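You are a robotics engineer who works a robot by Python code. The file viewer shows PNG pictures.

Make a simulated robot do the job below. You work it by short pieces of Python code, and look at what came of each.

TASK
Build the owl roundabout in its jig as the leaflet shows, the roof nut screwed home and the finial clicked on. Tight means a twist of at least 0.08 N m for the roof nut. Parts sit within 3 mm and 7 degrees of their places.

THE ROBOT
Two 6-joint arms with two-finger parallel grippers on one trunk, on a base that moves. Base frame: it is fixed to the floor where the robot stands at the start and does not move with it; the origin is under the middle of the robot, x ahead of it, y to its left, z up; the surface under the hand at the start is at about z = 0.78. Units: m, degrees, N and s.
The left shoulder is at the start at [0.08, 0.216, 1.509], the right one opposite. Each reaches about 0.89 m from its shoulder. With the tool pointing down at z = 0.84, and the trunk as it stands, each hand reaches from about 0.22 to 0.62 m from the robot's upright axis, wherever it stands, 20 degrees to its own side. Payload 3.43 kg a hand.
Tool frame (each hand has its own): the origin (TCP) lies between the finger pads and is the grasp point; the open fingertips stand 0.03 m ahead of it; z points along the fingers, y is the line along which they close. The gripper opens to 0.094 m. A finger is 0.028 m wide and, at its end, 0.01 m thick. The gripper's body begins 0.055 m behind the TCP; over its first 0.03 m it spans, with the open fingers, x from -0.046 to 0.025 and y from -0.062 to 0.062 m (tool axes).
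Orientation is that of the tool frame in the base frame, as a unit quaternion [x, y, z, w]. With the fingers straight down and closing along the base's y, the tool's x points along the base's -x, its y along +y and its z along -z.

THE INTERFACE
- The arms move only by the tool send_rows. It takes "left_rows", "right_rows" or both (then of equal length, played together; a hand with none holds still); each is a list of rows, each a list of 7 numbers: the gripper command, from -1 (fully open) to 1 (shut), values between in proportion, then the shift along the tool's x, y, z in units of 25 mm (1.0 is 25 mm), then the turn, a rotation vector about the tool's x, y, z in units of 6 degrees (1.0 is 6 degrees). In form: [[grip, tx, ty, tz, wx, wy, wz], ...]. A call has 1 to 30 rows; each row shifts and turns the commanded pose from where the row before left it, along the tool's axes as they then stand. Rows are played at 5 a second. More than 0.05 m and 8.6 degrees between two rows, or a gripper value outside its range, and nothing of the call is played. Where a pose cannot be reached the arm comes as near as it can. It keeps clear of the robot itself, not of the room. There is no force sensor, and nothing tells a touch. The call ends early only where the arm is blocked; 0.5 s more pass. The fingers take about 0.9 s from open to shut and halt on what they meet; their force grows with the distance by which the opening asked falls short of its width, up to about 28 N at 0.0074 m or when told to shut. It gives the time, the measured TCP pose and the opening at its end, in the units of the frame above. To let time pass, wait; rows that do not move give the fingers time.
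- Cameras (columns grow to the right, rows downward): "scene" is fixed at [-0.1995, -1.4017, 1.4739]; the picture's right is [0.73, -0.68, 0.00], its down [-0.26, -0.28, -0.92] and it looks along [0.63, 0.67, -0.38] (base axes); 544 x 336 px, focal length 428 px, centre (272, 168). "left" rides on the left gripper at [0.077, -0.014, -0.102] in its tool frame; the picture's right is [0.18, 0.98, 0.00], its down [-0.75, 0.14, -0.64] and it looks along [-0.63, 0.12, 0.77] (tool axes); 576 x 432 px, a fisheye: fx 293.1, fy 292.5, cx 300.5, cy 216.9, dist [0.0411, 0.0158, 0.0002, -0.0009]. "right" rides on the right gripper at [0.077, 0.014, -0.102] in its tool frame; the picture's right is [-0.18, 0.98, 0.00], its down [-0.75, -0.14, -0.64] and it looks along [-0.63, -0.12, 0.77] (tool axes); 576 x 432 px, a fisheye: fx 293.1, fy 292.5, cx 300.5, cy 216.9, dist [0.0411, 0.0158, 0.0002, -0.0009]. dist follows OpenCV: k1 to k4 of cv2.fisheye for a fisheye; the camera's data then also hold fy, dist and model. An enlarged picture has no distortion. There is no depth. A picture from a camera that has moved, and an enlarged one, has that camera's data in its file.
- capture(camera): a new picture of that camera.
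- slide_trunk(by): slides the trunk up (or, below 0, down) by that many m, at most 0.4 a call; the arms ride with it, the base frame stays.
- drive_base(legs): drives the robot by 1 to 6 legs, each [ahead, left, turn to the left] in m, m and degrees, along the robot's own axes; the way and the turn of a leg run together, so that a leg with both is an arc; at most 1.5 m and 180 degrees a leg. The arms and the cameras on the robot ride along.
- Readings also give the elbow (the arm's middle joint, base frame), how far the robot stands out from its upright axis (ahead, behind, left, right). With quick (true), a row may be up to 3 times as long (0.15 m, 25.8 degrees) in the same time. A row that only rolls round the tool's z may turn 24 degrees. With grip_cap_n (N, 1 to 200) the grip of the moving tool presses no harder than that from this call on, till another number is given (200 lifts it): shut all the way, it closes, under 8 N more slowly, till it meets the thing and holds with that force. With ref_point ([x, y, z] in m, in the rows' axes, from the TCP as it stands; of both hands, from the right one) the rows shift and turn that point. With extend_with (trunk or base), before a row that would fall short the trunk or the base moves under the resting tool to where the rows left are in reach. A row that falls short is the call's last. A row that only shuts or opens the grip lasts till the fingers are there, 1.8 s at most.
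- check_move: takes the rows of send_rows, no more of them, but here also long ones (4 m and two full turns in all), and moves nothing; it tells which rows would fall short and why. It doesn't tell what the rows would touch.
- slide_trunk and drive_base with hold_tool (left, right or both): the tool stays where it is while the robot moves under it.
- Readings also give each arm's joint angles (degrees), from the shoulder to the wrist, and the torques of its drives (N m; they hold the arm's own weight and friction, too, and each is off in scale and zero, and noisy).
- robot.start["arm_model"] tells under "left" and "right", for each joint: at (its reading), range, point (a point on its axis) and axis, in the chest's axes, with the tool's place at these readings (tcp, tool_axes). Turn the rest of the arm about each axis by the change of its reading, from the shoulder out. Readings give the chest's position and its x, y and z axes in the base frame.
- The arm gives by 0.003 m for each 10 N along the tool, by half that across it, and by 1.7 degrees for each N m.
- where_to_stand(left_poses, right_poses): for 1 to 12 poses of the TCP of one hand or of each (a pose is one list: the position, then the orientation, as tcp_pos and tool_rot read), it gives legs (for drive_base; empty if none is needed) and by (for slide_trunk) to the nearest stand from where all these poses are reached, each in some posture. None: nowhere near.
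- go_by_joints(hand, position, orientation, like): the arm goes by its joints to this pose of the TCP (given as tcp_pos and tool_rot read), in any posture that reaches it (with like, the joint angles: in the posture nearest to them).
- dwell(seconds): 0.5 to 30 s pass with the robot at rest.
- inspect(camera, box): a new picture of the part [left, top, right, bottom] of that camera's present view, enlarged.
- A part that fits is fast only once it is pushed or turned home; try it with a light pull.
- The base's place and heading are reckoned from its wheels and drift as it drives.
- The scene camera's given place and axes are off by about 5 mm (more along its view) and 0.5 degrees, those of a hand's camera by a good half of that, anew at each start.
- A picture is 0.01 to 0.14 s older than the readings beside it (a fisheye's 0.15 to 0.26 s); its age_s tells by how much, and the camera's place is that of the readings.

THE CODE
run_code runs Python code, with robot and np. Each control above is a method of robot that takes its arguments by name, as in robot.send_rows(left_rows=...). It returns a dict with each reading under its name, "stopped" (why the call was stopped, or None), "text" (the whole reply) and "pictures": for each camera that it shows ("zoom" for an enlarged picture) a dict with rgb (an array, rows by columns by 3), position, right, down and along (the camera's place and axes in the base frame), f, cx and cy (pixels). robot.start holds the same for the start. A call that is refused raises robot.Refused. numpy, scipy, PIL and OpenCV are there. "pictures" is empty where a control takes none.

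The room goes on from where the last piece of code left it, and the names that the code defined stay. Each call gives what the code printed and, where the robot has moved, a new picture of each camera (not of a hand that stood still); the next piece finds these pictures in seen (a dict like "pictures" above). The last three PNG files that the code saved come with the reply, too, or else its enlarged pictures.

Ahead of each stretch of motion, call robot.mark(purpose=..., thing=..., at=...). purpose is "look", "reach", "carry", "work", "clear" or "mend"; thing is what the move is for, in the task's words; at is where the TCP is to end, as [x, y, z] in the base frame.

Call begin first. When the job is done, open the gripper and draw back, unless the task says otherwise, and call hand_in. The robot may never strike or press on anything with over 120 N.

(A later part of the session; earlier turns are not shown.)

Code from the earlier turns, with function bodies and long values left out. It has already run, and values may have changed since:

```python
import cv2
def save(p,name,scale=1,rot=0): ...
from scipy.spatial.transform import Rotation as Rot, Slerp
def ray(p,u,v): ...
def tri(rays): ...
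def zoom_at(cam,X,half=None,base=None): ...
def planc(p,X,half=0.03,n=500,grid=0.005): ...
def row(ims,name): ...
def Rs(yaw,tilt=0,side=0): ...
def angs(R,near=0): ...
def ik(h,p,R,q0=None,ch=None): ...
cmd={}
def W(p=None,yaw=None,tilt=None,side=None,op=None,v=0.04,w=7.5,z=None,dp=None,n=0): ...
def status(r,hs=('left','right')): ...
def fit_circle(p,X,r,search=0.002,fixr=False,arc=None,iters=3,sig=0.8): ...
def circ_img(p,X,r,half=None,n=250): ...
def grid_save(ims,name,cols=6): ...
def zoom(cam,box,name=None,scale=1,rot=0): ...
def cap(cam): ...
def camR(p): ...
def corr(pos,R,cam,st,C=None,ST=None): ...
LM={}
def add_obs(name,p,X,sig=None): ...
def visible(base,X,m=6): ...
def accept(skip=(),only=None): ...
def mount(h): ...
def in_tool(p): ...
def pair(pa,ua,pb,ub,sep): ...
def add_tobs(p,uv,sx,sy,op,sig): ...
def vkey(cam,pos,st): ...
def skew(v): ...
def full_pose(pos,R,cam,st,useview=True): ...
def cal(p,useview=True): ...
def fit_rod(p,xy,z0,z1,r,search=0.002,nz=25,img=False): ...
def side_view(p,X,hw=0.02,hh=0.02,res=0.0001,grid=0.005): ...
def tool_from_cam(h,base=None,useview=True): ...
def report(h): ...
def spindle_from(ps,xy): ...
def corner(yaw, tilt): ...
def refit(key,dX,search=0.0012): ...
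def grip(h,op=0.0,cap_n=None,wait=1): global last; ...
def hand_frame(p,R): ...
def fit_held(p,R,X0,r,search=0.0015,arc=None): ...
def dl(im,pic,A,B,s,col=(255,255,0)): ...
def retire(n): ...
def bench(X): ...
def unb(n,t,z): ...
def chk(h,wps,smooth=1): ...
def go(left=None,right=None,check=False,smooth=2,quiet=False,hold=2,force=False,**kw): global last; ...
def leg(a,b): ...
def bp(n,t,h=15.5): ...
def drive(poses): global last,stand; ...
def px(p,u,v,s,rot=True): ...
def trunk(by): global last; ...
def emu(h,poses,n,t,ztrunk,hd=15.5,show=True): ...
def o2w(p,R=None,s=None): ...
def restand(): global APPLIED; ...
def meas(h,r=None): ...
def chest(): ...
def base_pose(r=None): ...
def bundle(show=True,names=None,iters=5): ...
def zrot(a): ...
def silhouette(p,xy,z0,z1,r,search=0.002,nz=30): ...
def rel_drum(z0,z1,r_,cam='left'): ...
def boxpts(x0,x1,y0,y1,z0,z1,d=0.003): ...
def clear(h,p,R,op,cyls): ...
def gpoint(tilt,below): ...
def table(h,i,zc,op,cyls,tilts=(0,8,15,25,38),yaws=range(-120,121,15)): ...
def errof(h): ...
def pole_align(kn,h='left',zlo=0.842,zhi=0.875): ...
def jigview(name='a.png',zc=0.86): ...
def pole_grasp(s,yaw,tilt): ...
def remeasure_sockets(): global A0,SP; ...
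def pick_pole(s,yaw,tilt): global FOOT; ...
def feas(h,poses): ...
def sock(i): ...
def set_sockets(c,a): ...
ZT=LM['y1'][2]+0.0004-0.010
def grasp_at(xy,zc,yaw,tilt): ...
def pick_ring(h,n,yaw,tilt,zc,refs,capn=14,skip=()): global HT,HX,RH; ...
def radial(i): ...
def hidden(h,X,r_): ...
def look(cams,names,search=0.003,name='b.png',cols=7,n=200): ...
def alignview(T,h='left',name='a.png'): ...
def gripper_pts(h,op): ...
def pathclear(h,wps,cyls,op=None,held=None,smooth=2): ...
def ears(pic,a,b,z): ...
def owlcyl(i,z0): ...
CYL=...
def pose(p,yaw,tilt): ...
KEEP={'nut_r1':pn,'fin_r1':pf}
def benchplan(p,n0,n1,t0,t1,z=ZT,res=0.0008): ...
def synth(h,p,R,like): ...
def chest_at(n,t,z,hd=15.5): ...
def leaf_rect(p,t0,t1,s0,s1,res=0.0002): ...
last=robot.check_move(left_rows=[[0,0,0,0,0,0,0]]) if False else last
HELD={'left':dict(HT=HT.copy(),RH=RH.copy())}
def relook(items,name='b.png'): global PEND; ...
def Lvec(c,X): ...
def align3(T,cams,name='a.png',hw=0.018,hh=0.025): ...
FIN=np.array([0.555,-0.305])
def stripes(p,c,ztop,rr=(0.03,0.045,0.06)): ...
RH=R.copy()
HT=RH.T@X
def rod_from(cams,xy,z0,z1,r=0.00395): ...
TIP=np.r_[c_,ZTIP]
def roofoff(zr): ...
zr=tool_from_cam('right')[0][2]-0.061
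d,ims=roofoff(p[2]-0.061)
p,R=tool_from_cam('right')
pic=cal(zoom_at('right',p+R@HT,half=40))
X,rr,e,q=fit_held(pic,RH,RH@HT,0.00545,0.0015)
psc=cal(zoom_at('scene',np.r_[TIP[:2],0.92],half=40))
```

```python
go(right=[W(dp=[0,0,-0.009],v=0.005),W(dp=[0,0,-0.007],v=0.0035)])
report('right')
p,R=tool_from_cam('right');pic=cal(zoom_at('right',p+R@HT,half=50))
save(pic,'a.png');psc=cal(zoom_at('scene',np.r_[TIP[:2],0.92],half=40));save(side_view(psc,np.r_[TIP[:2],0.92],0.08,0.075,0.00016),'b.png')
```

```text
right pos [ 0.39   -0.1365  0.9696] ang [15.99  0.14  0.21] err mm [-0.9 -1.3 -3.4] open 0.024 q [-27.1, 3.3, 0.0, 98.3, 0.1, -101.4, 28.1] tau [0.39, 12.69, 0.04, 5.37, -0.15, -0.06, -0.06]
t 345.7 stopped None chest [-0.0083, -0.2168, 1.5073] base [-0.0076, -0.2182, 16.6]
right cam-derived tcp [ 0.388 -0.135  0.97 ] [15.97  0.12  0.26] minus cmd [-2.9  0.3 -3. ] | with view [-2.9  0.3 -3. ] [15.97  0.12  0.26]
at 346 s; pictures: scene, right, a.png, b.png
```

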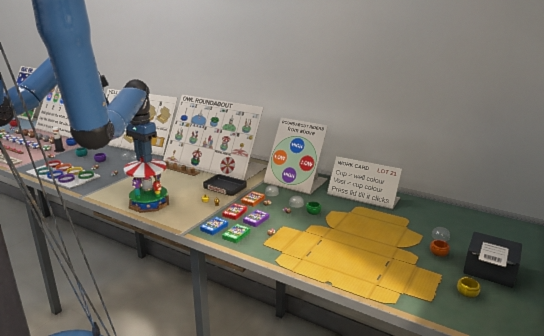

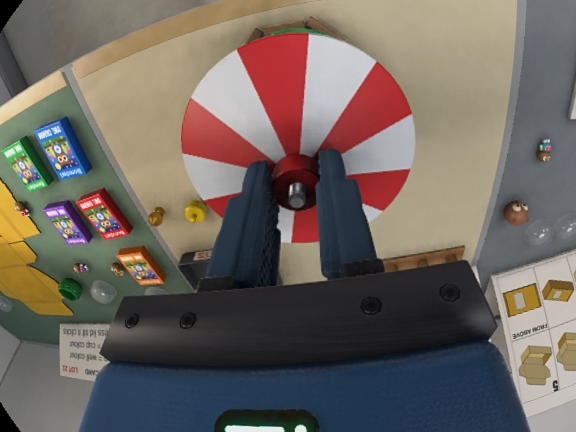

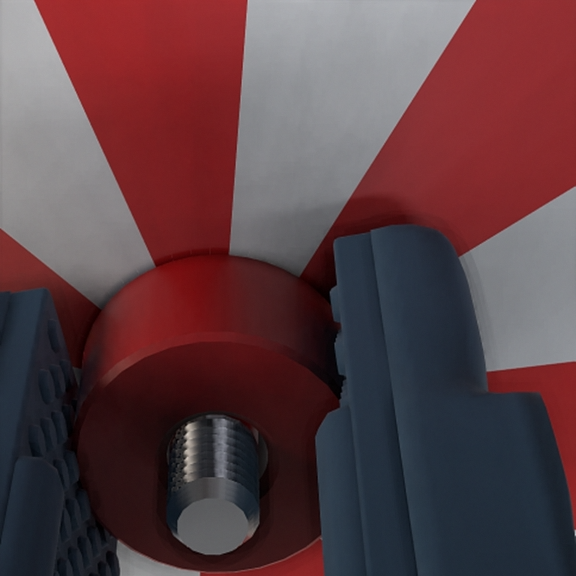

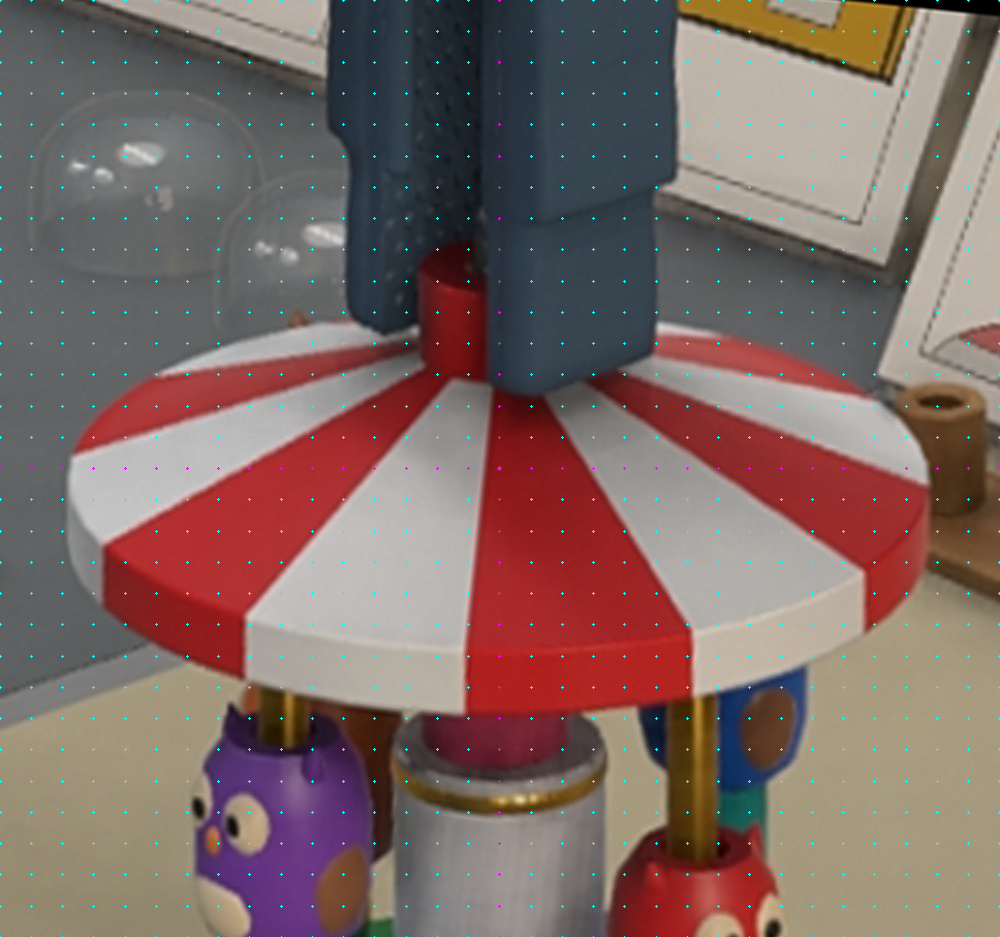

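```python
robot.mark(purpose='carry',thing='roof onto the sleeve',at=[0.389,-0.137,0.967])
go(right=[W(dp=[0.0002,-0.0002,-0.004],v=0.002)])
report('right')
p,R=tool_from_cam('right');pic=cal(zoom_at('right',p+R@HT,half=50))
save(pic,'a.png');psc=cal(zoom_at('scene',np.r_[TIP[:2],0.92],half=40));save(side_view(psc,np.r_[TIP[:2],0.92],0.08,0.075,0.00016),'b.png')
```

```text
right pos [ 0.3893 -0.1348  0.9661] ang [15.99  0.13  0.1 ] err mm [-1.8  0.6 -2.9] open 0.024 q [-27.2, 3.4, 0.0, 97.7, 0.1, -101.0, 28.2] tau [0.08, 13.45, 0.3, 5.36, -0.04, 0.26, 0.0]
t 347.0 stopped None chest [-0.0101, -0.2185, 1.5062] base [-0.0076, -0.2183, 16.5]
right cam-derived tcp [ 0.3882 -0.1362  0.9672] [15.87 -0.04  0.06] minus cmd [-3.  -0.7 -1.7] | with view [-3.  -0.7 -1.7] [15.87 -0.04  0.06]
at 347 s; pictures: scene, a.png, b.png
```

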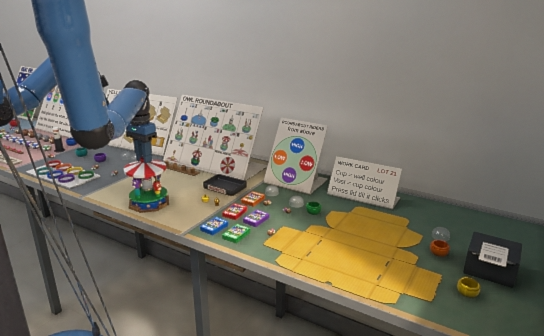

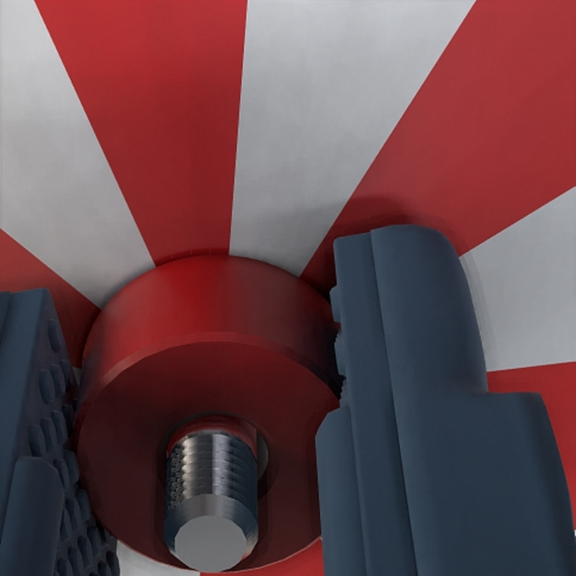

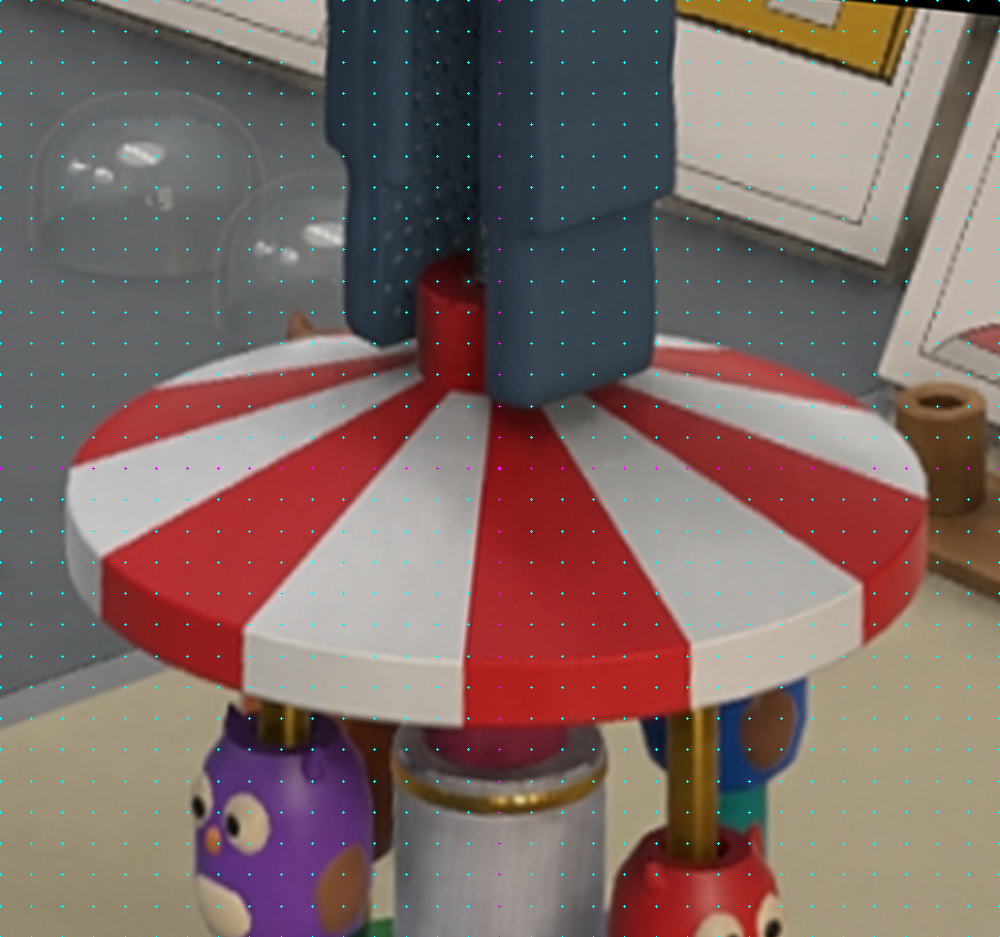

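```python
pn=cal(KEEP['nut_r1']);pn2=cal(zoom_at('right',LM['nut'],half=20));psn=cal(zoom_at('scene',LM['nut'],half=10));psf=cal(zoom_at('scene',np.r_[FIN,0.795],half=10))
row([planc(pn,LM['nut'],0.02,500,0.005),planc(pn2,LM['nut'],0.02,500,0.005)],'a.png')
row([side_view(psn,np.r_[LM['nut'][:2],0.795],0.02,0.025,0.00008),side_view(psf,np.r_[FIN,0.795],0.02,0.025,0.00008)],'b.png')
print(LM['nut'])
```

```text
[ 0.5451 -0.2538  0.7944]
at 347 s; pictures: a.png, b.png
```

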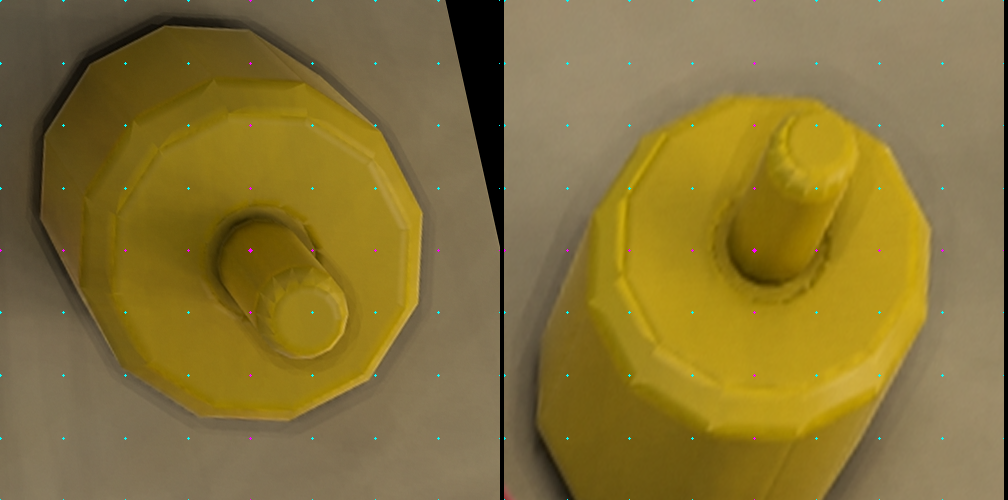

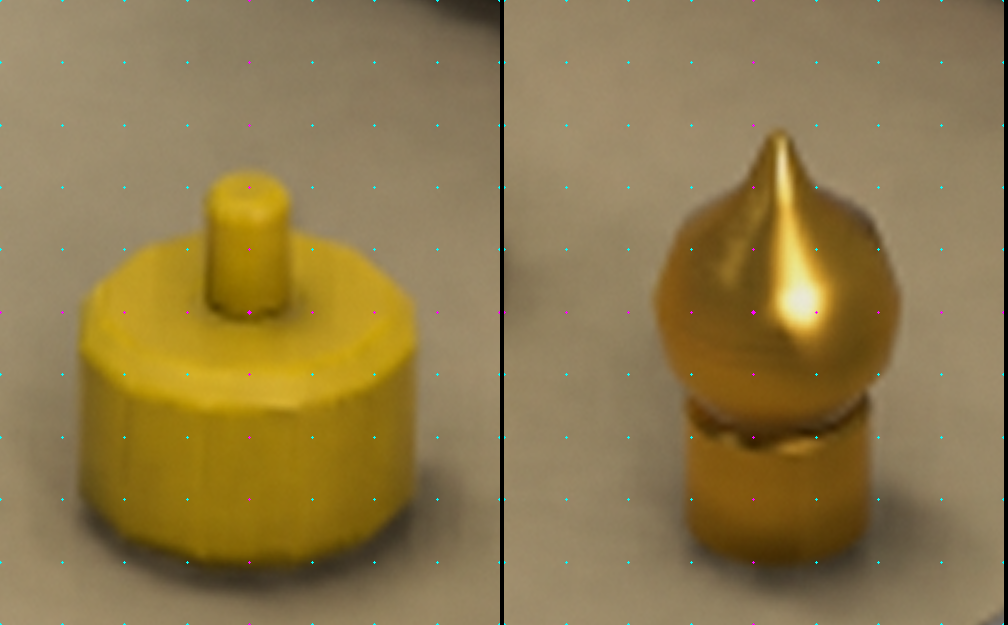

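```python
def sv_point(pic,X0,u,v,hw,hh,res):
    vv=X0[:2]-pic['position'][:2];vv/=np.linalg.norm(vv);l=np.array([-vv[1],vv[0],0])
    P=X0+l*(hw-(u+.5)*res)+[0,0,hh-(v+.5)*res];d=P-pic['position'];return pic['position'],d/np.linalg.norm(d)
FT,er=tri([ray(cal(KEEP['fin_r1']),504,374),sv_point(psf,np.r_[FIN,0.795],274,133,0.02,0.025,0.00008)]);print(FT,np.array(er)*1000)
FIN=FT[:2].copy();CYL['fin']=(FIN[0],FIN[1],0.010,0.78,0.81)
CYL['roof']=(TIP[0],TIP[1],0.069,0.905,0.925);CYL['cone']=(TIP[0],TIP[1],0.035,0.905,0.932);CYL['hub']=(TIP[0],TIP[1],0.013,0.92,0.95)
yn=177.6;gn=grasp_at(LM['nut'],ZT+0.0045,yn,0);print(gn)
w1=[W(dp=[0,0,0.038],v=0.025)]
w2=[W([0.45,-0.19,1.005],yaw=60,w=8.2),W([0.525,-0.24,0.94],yaw=125,w=8.2),W(gn+[0.002,-0.001,0.05],yaw=yn,op=0.04,w=8.2),W(gn+[0.002,-0.001,0.034],v=0.012)]
print(pathclear('right',w1+w2,{k:v for k,v in CYL.items() if k not in('hub','cone','roof','spindle')},op=0.04))
print(clear('right',gn,Rs(yn,0),0.04,{k:v for k,v in CYL.items() if k!='nut'}))
go(right=w1+w2,check=True)
```

```text
[ 0.5545 -0.3095  0.8113] [0.1592 0.1592]
[ 0.5451 -0.2538  0.8125]
(24, (np.float64(0.012352054448345275), 'nut', array([  0.547,  -0.255,   0.846, 177.6  ,   0.   ,  -0.3  ,   0.04 ])))
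(np.float64(0.008233849057039761), 'fin')
right 0 [ 0.391 -0.135  0.981 15.655  0.    -0.3    0.   ] [ -27.3    4.3    0.    99.2   -0.3 -103.7   28.5] 0.0 [ 0.163 -0.356  1.148]
right 4 [ 0.423 -0.165  1.006 39.453  0.    -0.3    0.   ] [ -20.9    5.6    0.   102.1   -0.3 -107.7   -1.7] 0.0 [ 0.174 -0.356  1.149]
right 8 [ 0.463 -0.199  0.993 71.687  0.    -0.3    0.   ] [ -13.4    7.4    0.    97.5   -0.2 -104.8  -41.4] 0.0 [ 0.189 -0.358  1.152]
right 12 [  0.501  -0.224   0.961 103.92    0.     -0.3     0.   ] [ -7.9  10.3   0.   88.   -0.1 -98.  -79.1] 0.0 [ 0.21  -0.358  1.157]
right 16 [  0.53   -0.243   0.924 136.154   0.     -0.3     0.008] [  -3.9   13.8    0.    76.5    0.1  -90.1 -115.3] 0.0 [ 0.232 -0.357  1.163]
right 20 [  0.543  -0.252   0.876 168.387   0.     -0.3     0.033] [  -2.2   17.4    0.    62.7    0.2  -80.  -149.3] 0.0 [ 0.253 -0.354  1.172]
right 23 [  0.547  -0.255   0.846 177.6     0.     -0.3     0.04 ] [  -1.7   20.3    0.    52.7    0.3  -72.9 -159.1] 0.0 [ 0.269 -0.349  1.179]
24 every row is in reach
at 347 s; pictures: scene
```

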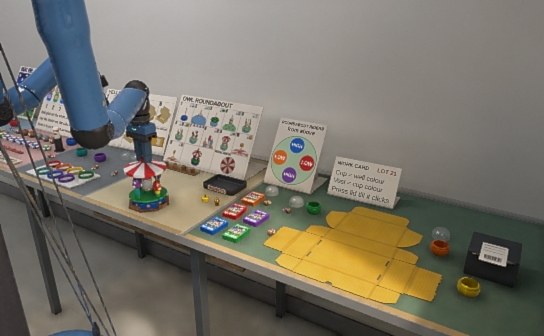

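```python
robot.mark(purpose='clear',thing='roof',at=[0.389,-0.136,1.005])
grip('right',0.04,wait=0)
go(right=w1,hold=0,quiet=True)
print(pathclear('right',w2,CYL,op=0.04))
robot.mark(purpose='reach',thing='roof nut',at=[float(x) for x in gn])
go(right=w2)
look(['right'],['nut','s4','s3'],search=0.004)
print(errof('right'))
psc=cal(zoom_at('scene',np.r_[TIP[:2],0.92],half=40));save(side_view(psc,np.r_[TIP[:2],0.92],0.08,0.075,0.00016),'c.png')
print(stripes(psc,TIP,0.950),stripes(cal(zoom_at('left',TIP,half=75)),TIP,0.950))
V,Ls=align3(np.r_[TIP[:2],0.955],['left','scene'],hw=0.02,hh=0.02)
```

```text
right opening 0.0402 t 348.4 None
(23, (np.float64(0.012352054448345275), 'nut', array([  0.547,  -0.255,   0.846, 177.6  ,   0.   ,  -0.3  ,   0.04 ])))
right pos [ 0.5457 -0.2541  0.8439] ang [177.84   0.36  -0.68] err mm [-1.4  0.7 -2.6] open 0.0402 q [-1.4, 20.0, 0.0, 52.6, 0.8, -72.6, -159.7] tau [0.28, 19.54, -0.12, 4.95, -0.15, -0.06, 0.04]
t 355.2 stopped None chest [-0.0081, -0.2167, 1.5076] base [-0.0076, -0.2182, 16.5]
nut right d mm [0.5  0.07] r 13.6 e 0.09
[-0.0007  0.0005 -0.0036]
[(14.2, 0.53, np.float64(1.0)), (13.8, 0.58, np.float64(1.0)), (14.3, 0.59, np.float64(1.0))] [(17.1, 0.55, np.float64(1.0)), (15.8, 0.63, np.float64(1.0)), (16.0, 0.63, np.float64(1.0))]
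panel width 404 L [[0.9, 0.43], [-0.91, 0.42]]
at 355 s; pictures: scene, right, b.png, c.png, a.png
```

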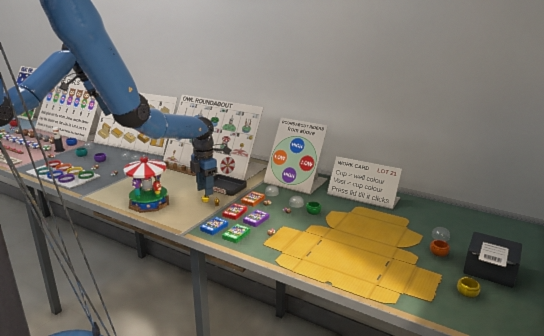

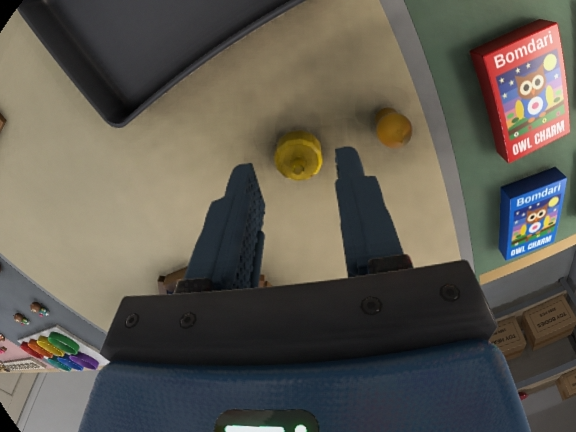

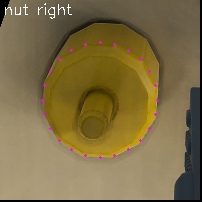

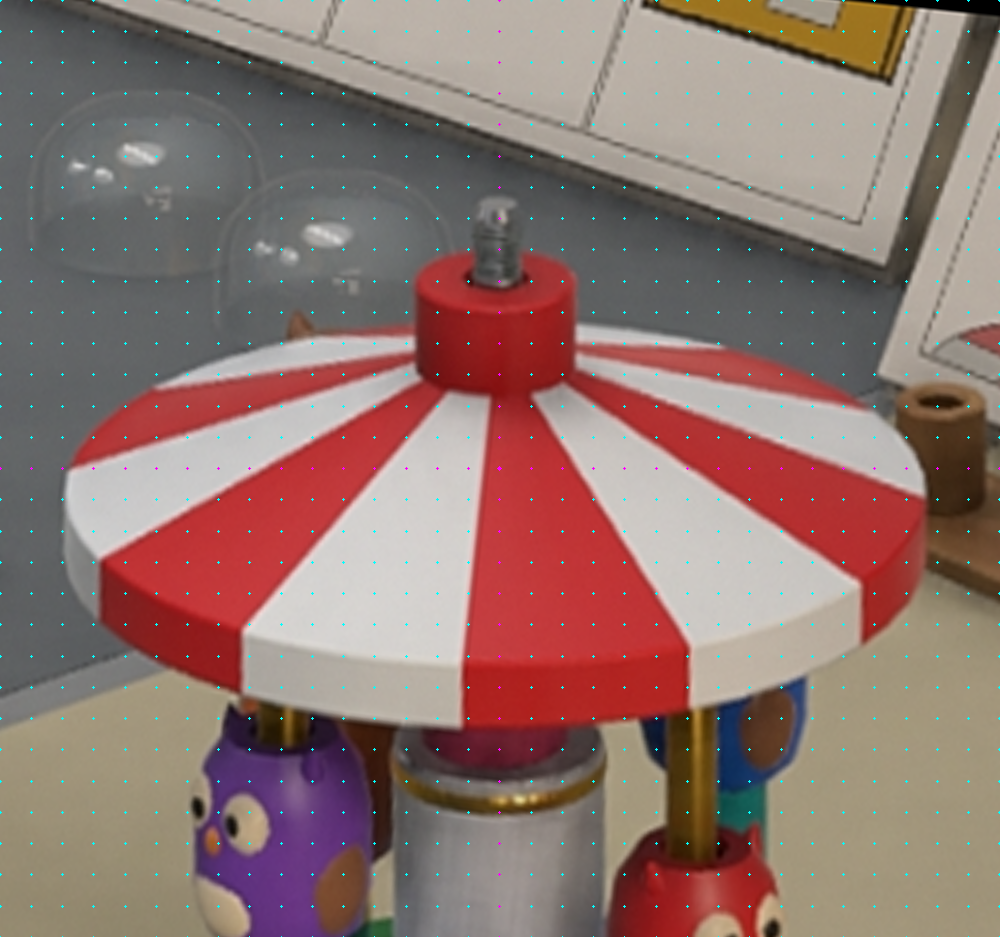

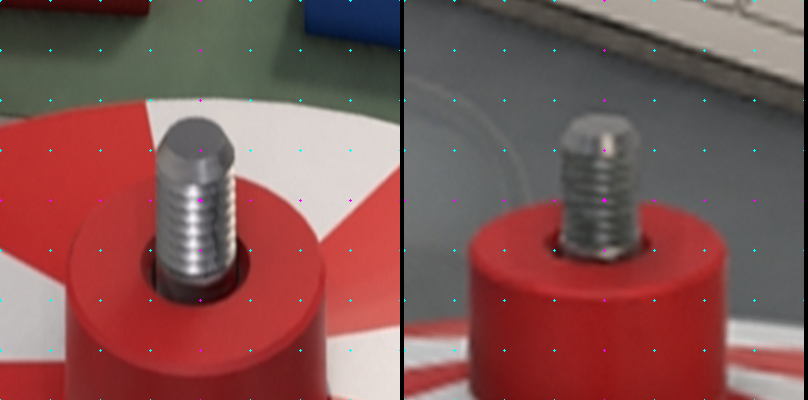

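```python
TIP=np.r_[TIP[:2]+[0,0.0009],0.9623];ZHUB=0.9503
accept();bundle(show=False);e=errof('right');print(e)
go(right=[W(gn-e*[0.8,0.8,1],v=0.008,side=0.1,yaw=177.4)],hold=0,quiet=True);grip('right',0.0,10)
retire('nut')
p,R=tool_from_cam('right');RH=R.copy();print(p,angs(R,177))
pic=cal(zoom_at('right',LM['nut'],half=55));q=hand_frame(pic,R)
X0=LM['nut']-p
row([planc(q,np.r_[X0[:2],0.796-p[2]],0.02,500,0.005),planc(q,np.r_[X0[:2],0.805-p[2]],0.02,500,0.005)],'a.png');print(X0)
psn=cal(zoom_at('scene',LM['nut'],half=12));save(side_view(psn,np.r_[LM['nut'][:2],0.795],0.035,0.025,0.00008),'b.png')
```

```text
[-0.0009  0.0004 -0.0035]
right opening 0.027 t 358.2 None
[ 0.5451 -0.2547  0.8117] [177.6343  -0.1383  -0.3984]
[ 0.      0.0009 -0.0173]
at 358 s; pictures: scene, right, a.png, b.png
```

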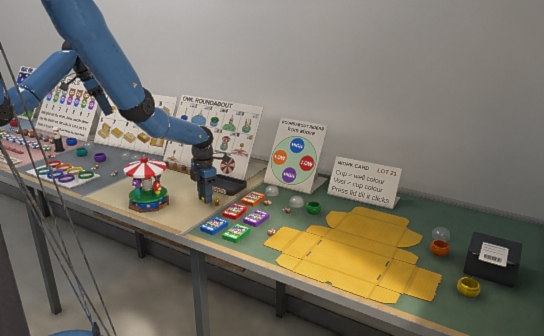

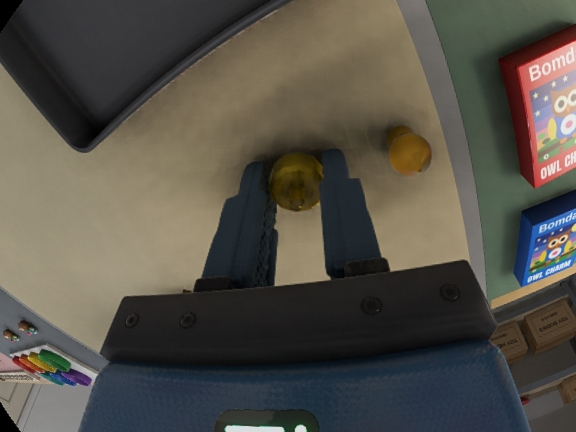

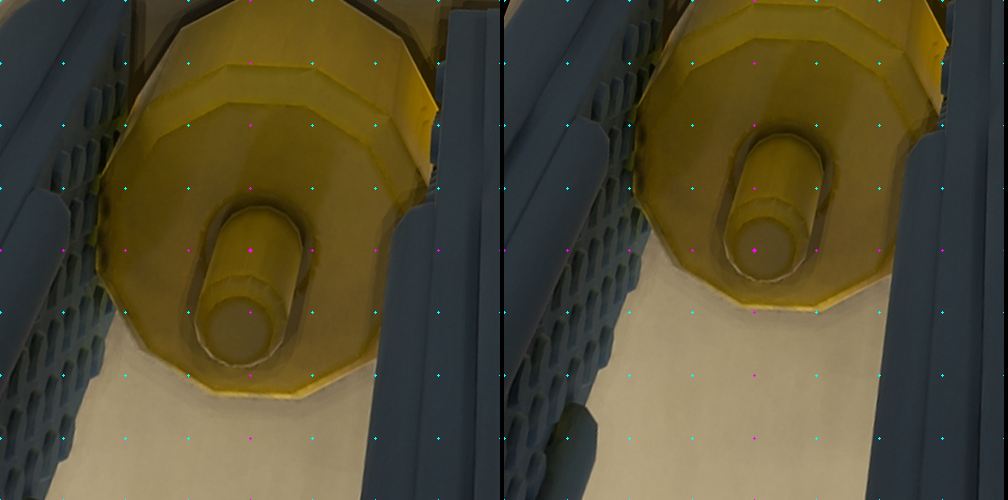

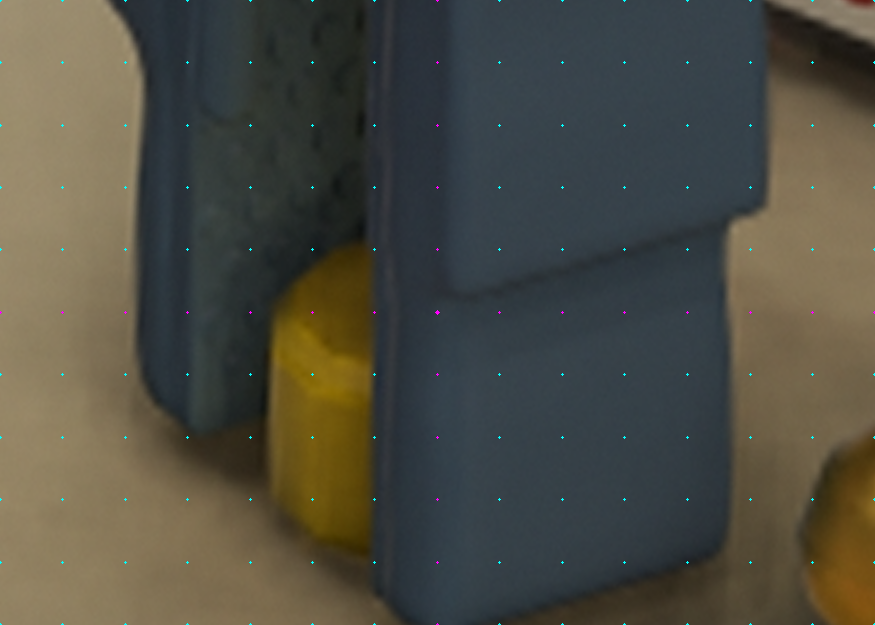

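```python
HT=R.T@np.array([0.00025,0.0002,0.805-p[2]]);NH=0.805-ZT;HELD['right']=dict(HT=HT.copy(),RH=RH.copy(),pic=pic);print(HT)
y0=210
tgt=TIP+[0,0,0.004+NH]-Rs(y0,0)@HT+[0.002,0.001,0.003];print(tgt)
wps=[W(dp=[0,0,0.03],v=0.02),W([0.52,-0.235,0.94],yaw=188),W([0.46,-0.19,1.005],yaw=200,v=0.035),W(tgt+[0.006,-0.004,0.006],yaw=y0,v=0.03),W(tgt,v=0.006)]
print(pathclear('right',wps,{k:v for k,v in CYL.items() if k not in('nut',)},op=0.028,held=(HT,0.014,NH)))
robot.mark(purpose='carry',thing='roof nut onto the spindle',at=[float(x) for x in tgt-[0,0,0.009]])
go(right=wps)
V,Ls=align3(TIP,['right','left','scene'],hw=0.018,hh=0.022);report('right')
```

```text
[ 0.0002 -0.0002  0.0067]
[ 0.3908 -0.1369  1.0011]
(13, (np.float64(0.007299724992502421), 'held-spindle', array([  0.391,  -0.137,   1.001, 210.   ,   0.   ,   0.1  ,   0.   ])))
right pos [ 0.3895 -0.1362  0.9984] ang [209.79  -0.14  -0.08] err mm [-1.3  0.6 -2.7] open 0.027 q [-27.1, 3.7, 0.0, 103.0, 0.1, -106.6, -165.9] tau [0.49, 12.38, -0.03, 6.15, -0.08, -0.13, -0.02]
t 361.3 stopped None chest [-0.008, -0.2165, 1.5076] base [-0.0076, -0.2182, 16.5]
panel width 364 L [[0.32, -0.95], [0.9, 0.43], [-0.91, 0.42]]
right cam-derived tcp [ 0.3903 -0.1357  0.998 ] [209.96  -0.26  -0.19] minus cmd [-0.5  1.2 -3.1] | with view [-0.5  1.2 -3.1] [209.96  -0.26  -0.19]
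at 361 s; pictures: scene, right, a.png
```

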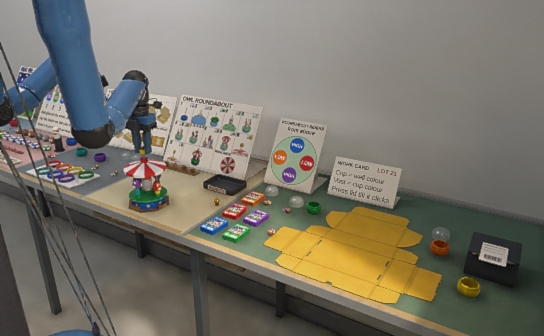

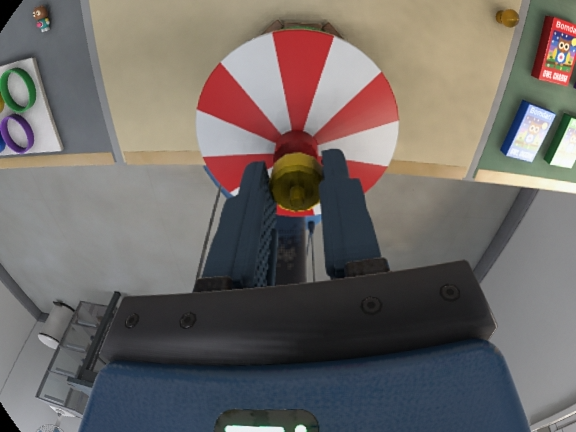

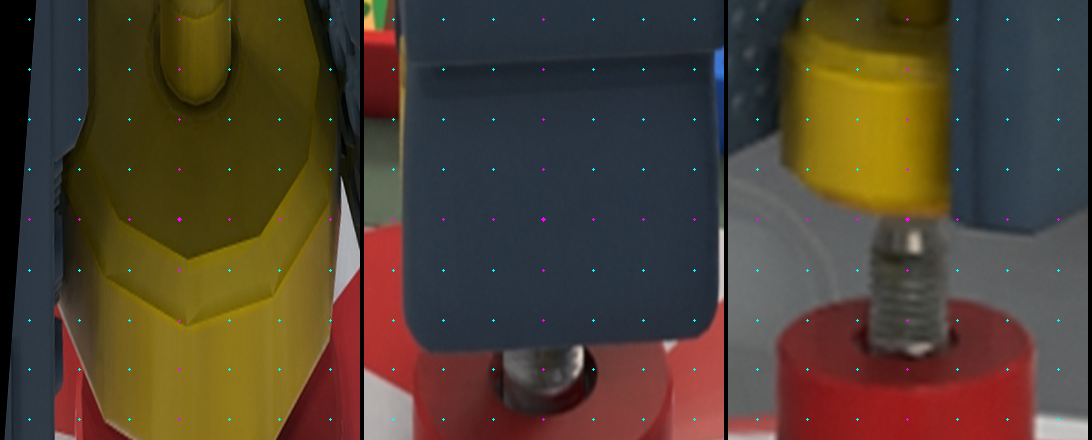

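```python
def nutview(name='a.png',extra=None):
    T=np.r_[TIP[:2],0.963]
    ps=cal(zoom_at('scene',T,half=12));pl=cal(zoom_at('left',T,half=30))
    p,R=tool_from_cam('right');pr=cal(zoom_at('right',p+R@[0,0,0.016],half=55))
    row([side_view(ps,T,0.02,0.025,0.0001),side_view(pl,T,0.02,0.025,0.0001),cv2.resize(pr['rgb'],(500,500))],name);return ps,pl,pr
go(right=[W(dp=[-0.0005,0.0003,-0.002],n=1),W(dp=[0,0,-0.006],v=0.003)])
report('right');nv=nutview()
```

```text
right pos [ 0.3886 -0.1369  0.9904] ang [209.79  -0.14  -0.08] err mm [-1.7 -0.3 -2.7] open 0.027 q [-27.2, 3.5, 0.0, 101.8, 0.1, -105.2, -165.7] tau [-0.3, 12.57, -0.01, 5.87, -0.17, -0.13, -0.05]
t 362.6 stopped None chest [-0.008, -0.2166, 1.5076] base [-0.0076, -0.2182, 16.5]
right cam-derived tcp [ 0.3886 -0.1352  0.9909] [209.94  -0.18  -0.18] minus cmd [-1.7  1.3 -2.2] | with view [-1.7  1.3 -2.2] [209.94  -0.18  -0.18]
at 363 s; pictures: scene, right, a.png
```

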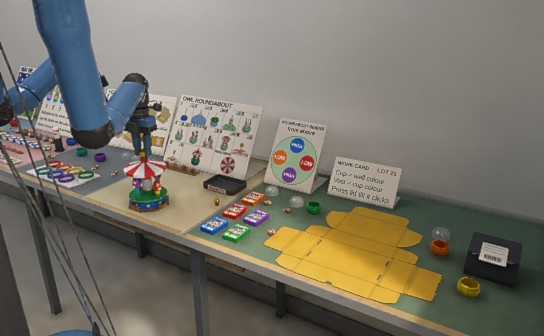

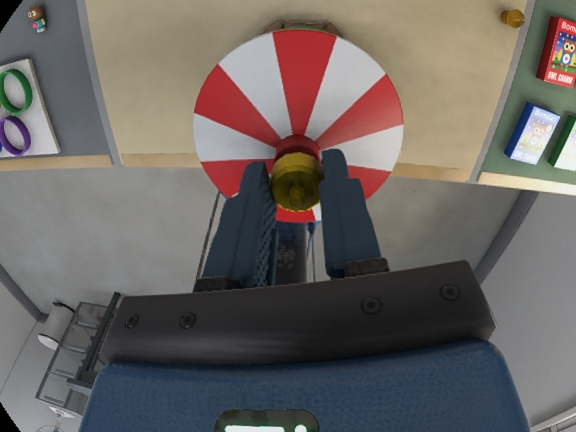

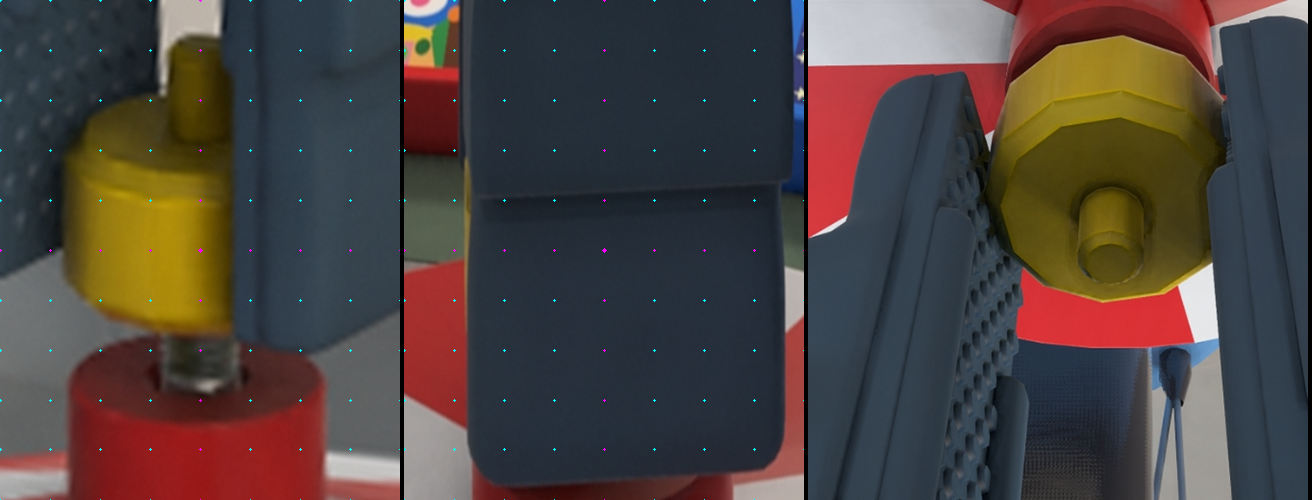

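```python
robot.mark(purpose='work',thing='roof nut',at=[float(x) for x in cmd['right'][:3]-[0,0,0.006]])
go(right=[W(dp=[0,0,-0.0035],v=0.002)])
report('right');nv=nutview()
```

```text
right pos [ 0.3874 -0.1384  0.985 ] ang [209.79  -0.03  -0.11] err mm [-2.9 -1.8 -4.6] open 0.027 q [-27.2, 3.3, 0.0, 101.4, 0.1, -104.6, -165.8] tau [-0.06, 13.2, -0.23, 5.63, -0.24, -0.13, -0.01]
t 363.7 stopped None chest [-0.0079, -0.2163, 1.5076] base [-0.0076, -0.2182, 16.6]
right cam-derived tcp [ 0.3885 -0.1366  0.9879] [209.81  -0.04  -0.02] minus cmd [-1.8 -0.  -1.7] | with view [-1.8 -0.  -1.7] [209.81  -0.04  -0.02]
at 364 s; pictures: scene, right, a.png
```

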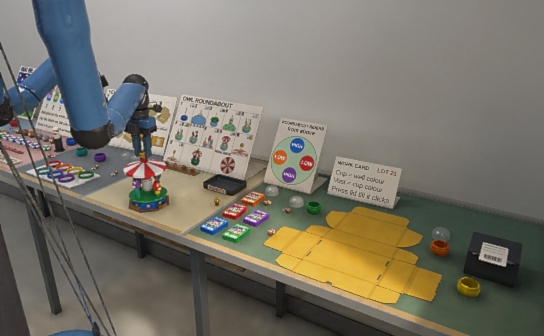

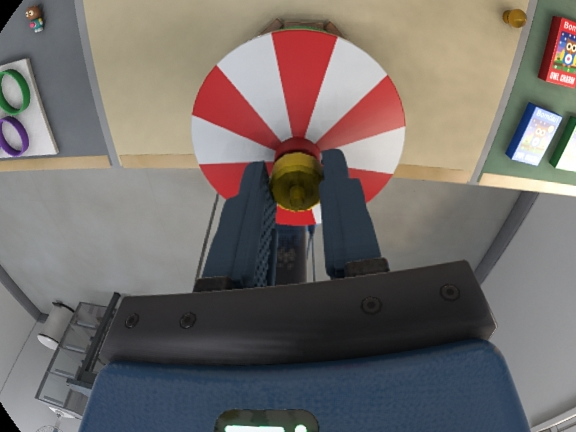

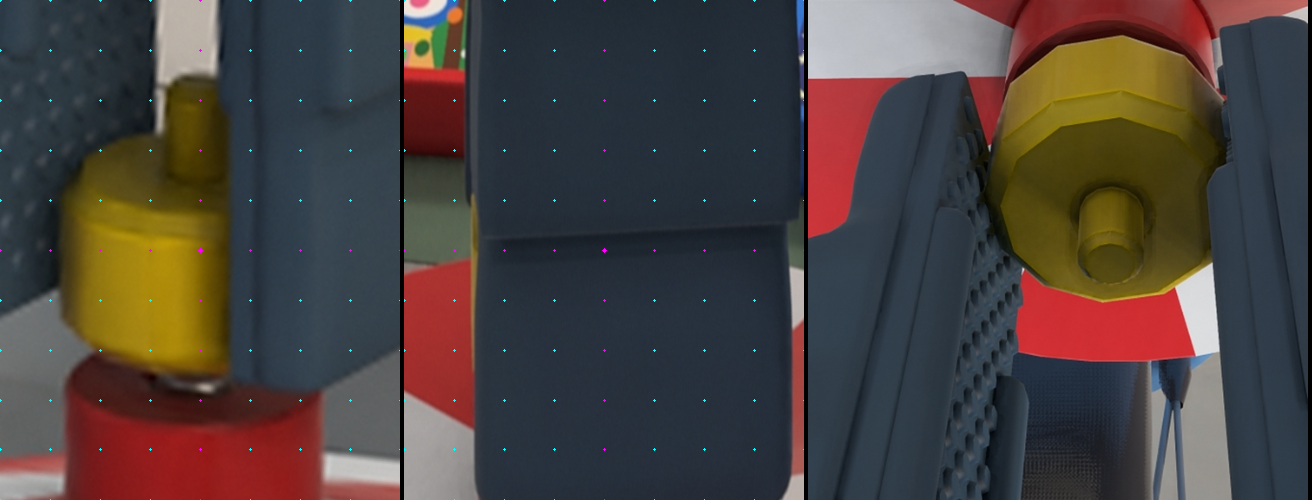

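```python
go(right=[W(dp=[0.0003,-0.0001,-0.0035],v=0.002)])
report('right');nv=nutview()
```

```text
right pos [ 0.3876 -0.1382  0.985 ] ang [209.79  -0.14  -0.08] err mm [-3.  -1.5 -1.1] open 0.027 q [-27.1, 3.6, 0.0, 101.0, 0.1, -104.5, -165.8] tau [0.42, 11.52, -0.53, 3.8, -0.41, 0.4, 0.04]
t 364.8 stopped None chest [-0.0094, -0.2172, 1.507] base [-0.0076, -0.2183, 16.5]
right cam-derived tcp [ 0.3887 -0.1363  0.9879] [209.8   -0.07  -0.02] minus cmd [-1.9  0.3  1.8] | with view [-1.9  0.3  1.8] [209.8   -0.07  -0.02]
at 365 s; pictures: scene, a.png
```

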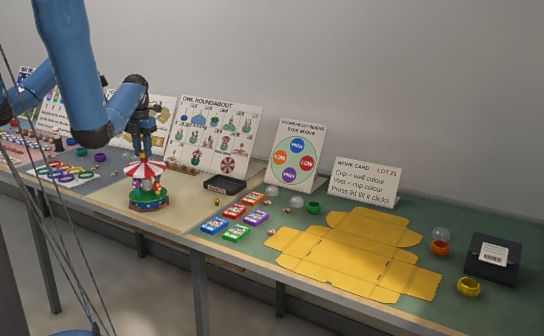

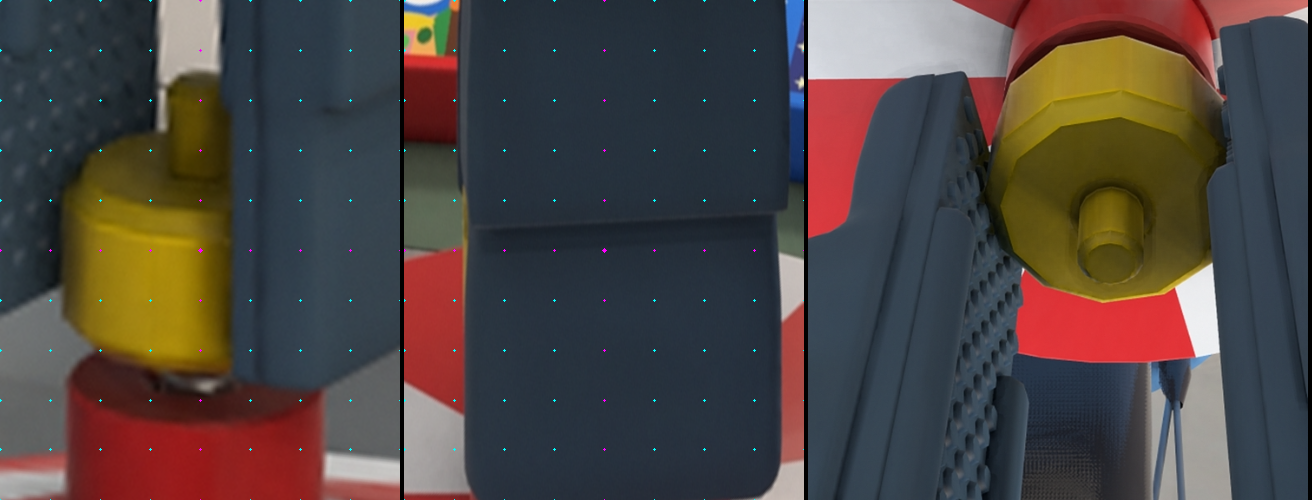

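```python
def roll(h,deg,step=18,dz=0.0,op=None,hold=2,ease=True,**kw):
    """roll about the tool's own axis; deg<0 is clockwise seen from above"""
    global last
    n=max(1,int(np.ceil(abs(deg)/step)));w=np.ones(n)
    if ease and n>=3: w=np.r_[0.5,np.ones(n-1),0.5]
    w=w/w.sum();o=cmd[h][6] if op is None else op;g=float(np.clip(1-o/0.047,-1,1))
    rows=[[g,0.,0.,float(-dz*x/0.025),0.,0.,float(-deg*x/6)] for x in w]+[[g,0.,0.,0.,0.,0.,0.]]*hold
    t=robot.check_move(**{h+'_rows':rows[:30]})['text']
    if 'every row is in reach' not in t: raise RuntimeError('NOT RUN '+t)
    r=robot.send_rows(**{h+'_rows':rows},**kw);last=r
    R=Rs(*cmd[h][3:6]);cmd[h][:3]+=R[:,2]*(-dz)
    cmd[h][3:6]=angs(R@Rot.from_euler('z',-deg,degrees=True).as_matrix(),cmd[h][3]+deg);cmd[h][6]=o
    if r['stopped']: raise RuntimeError('STOPPED '+r['text'])
    status(r,(h,));return r
roll('right',-120,step=15)
report('right');nv=nutview()
```

```text
right pos [ 0.3893 -0.1368  0.9859] ang [90.19  0.81 -0.16] err mm [-1.3 -0.2 -0.2] open 0.027 q [-26.8, 3.2, 0.0, 101.4, 0.5, -103.9, -46.4] tau [2.18, 8.26, 0.49, 3.49, -0.79, -0.25, -0.01]
t 367.2 stopped None chest [-0.0079, -0.2161, 1.5074] base [-0.0076, -0.2182, 16.6]
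right cam-derived tcp [ 0.3888 -0.1373  0.9851] [90.24  0.74 -0.12] minus cmd [-1.8 -0.6 -1. ] | with view [-1.8 -0.6 -1. ] [90.24  0.74 -0.12]
at 367 s; pictures: scene, right, a.png
```

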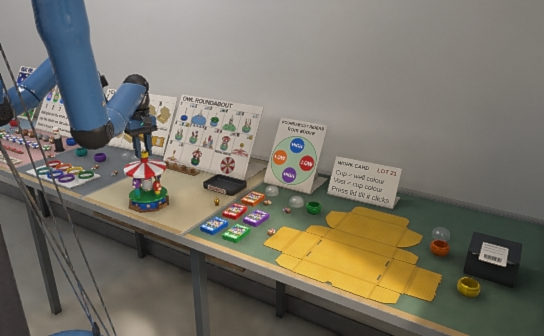

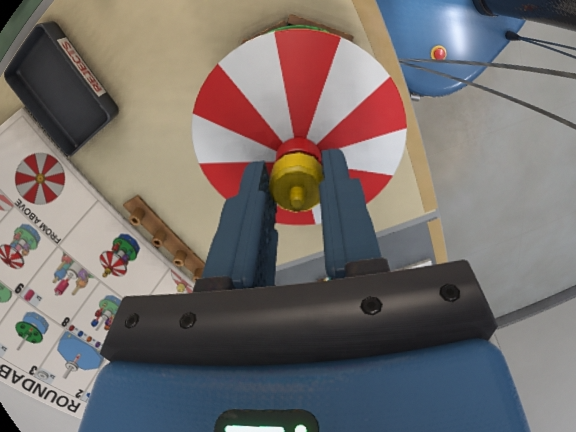

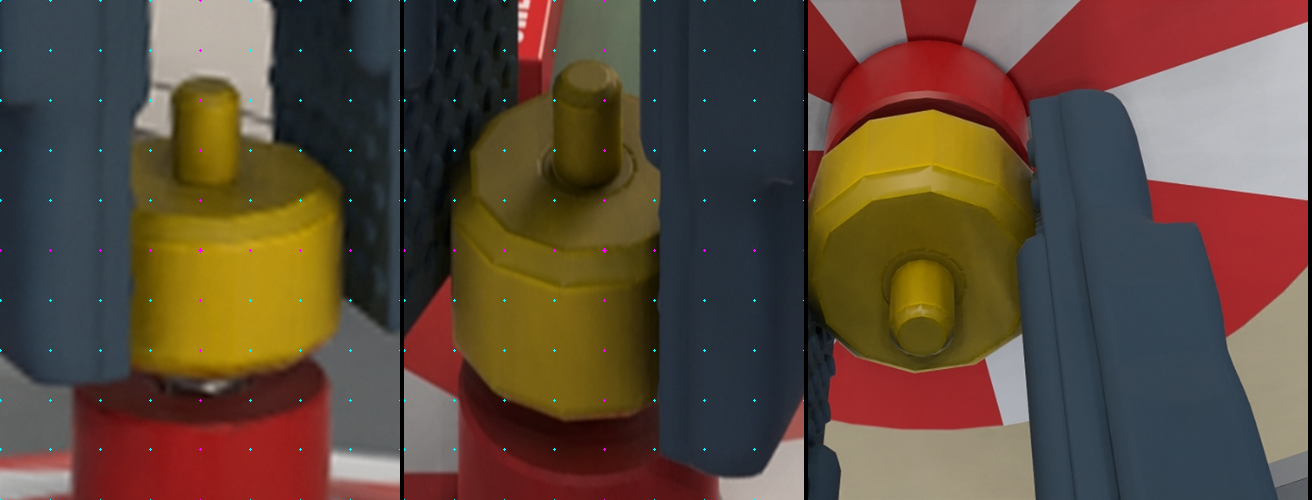

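```python
r=robot.dwell(seconds=0.5);last=r;status(r,('right',));print(r['text'])
psc=cal(zoom_at('scene',np.r_[TIP[:2],0.88],half=50));save(side_view(psc,np.r_[TIP[:2],0.88],0.085,0.11,0.0002),'b.png')
pl=cal(zoom_at('left',np.r_[TIP[:2],0.88],half=95));save(side_view(pl,np.r_[TIP[:2],0.88],0.085,0.13,0.00024),'c.png')
print(ik('right',cmd['right'][:3],Rs(*cmd['right'][3:6])),cmd['right'])
```

```text
right pos [ 0.3893 -0.1367  0.9858] ang [90.19  0.81 -0.16] err mm [-1.3 -0.1 -0.3] open 0.027 q [-26.8, 3.2, 0.0, 101.4, 0.5, -103.9, -46.4] tau [1.1, 7.58, -0.25, 3.91, -0.93, -0.38, 0.01]
t 367.7 stopped None chest [-0.0076, -0.216, 1.5074] base [-0.0076, -0.2182, 16.6]
t: 367.7
left_tcp_pos: [0.3805, 0.0765, 1.0914]
left_tool_rot: [0.199, 0.964, -0.034, 0.17]
left_opening: 0.0405
left_joint angles: [-0.4, -0.3, 0.0, 123.0, 13.1, -106.5, -34.1]
left_joint torques: [-0.15, 5.89, 0.12, 4.97, 0.33, 0.36, -0.05]
left_elbow: [0.0404, 0.0215, 1.143]
right_tcp_pos: [0.4015, -0.1402, 0.9858]
right_tool_rot: [-0.706, 0.708, 0.004, 0.006]
right_opening: 0.027
right_joint angles: [-26.8, 3.2, 0.0, 101.4, 0.5, -103.9, -46.4]
right_joint torques: [1.1, 7.58, -0.25, 3.91, -0.93, -0.38, 0.01]
right_elbow: [0.1704, -0.3627, 1.1481]
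trunk travel left (down, up): [-0.838, 0.002]
robot x, y, heading: [-0.0076, -0.2182, 16.6]
stands out: [0.493, 0.399, 0.374, 0.339]
chest position: [-0.0076, -0.216, 1.5074]
chest axes: [[0.9586, 0.2849, 0.0002], [-0.2849, 0.9586, -0.0006], [-0.0004, 0.0005, 1.0]]
(array([ -27.2,    3.6,    0. ,  100.7,   -0.1, -104.3,  -46. ]), 0.0, array([ 0.163, -0.357,  1.148])) [ 0.3906 -0.1367  0.9861 90.     -0.0866 -0.05    0.    ]
at 368 s; pictures: scene, b.png, c.png
```

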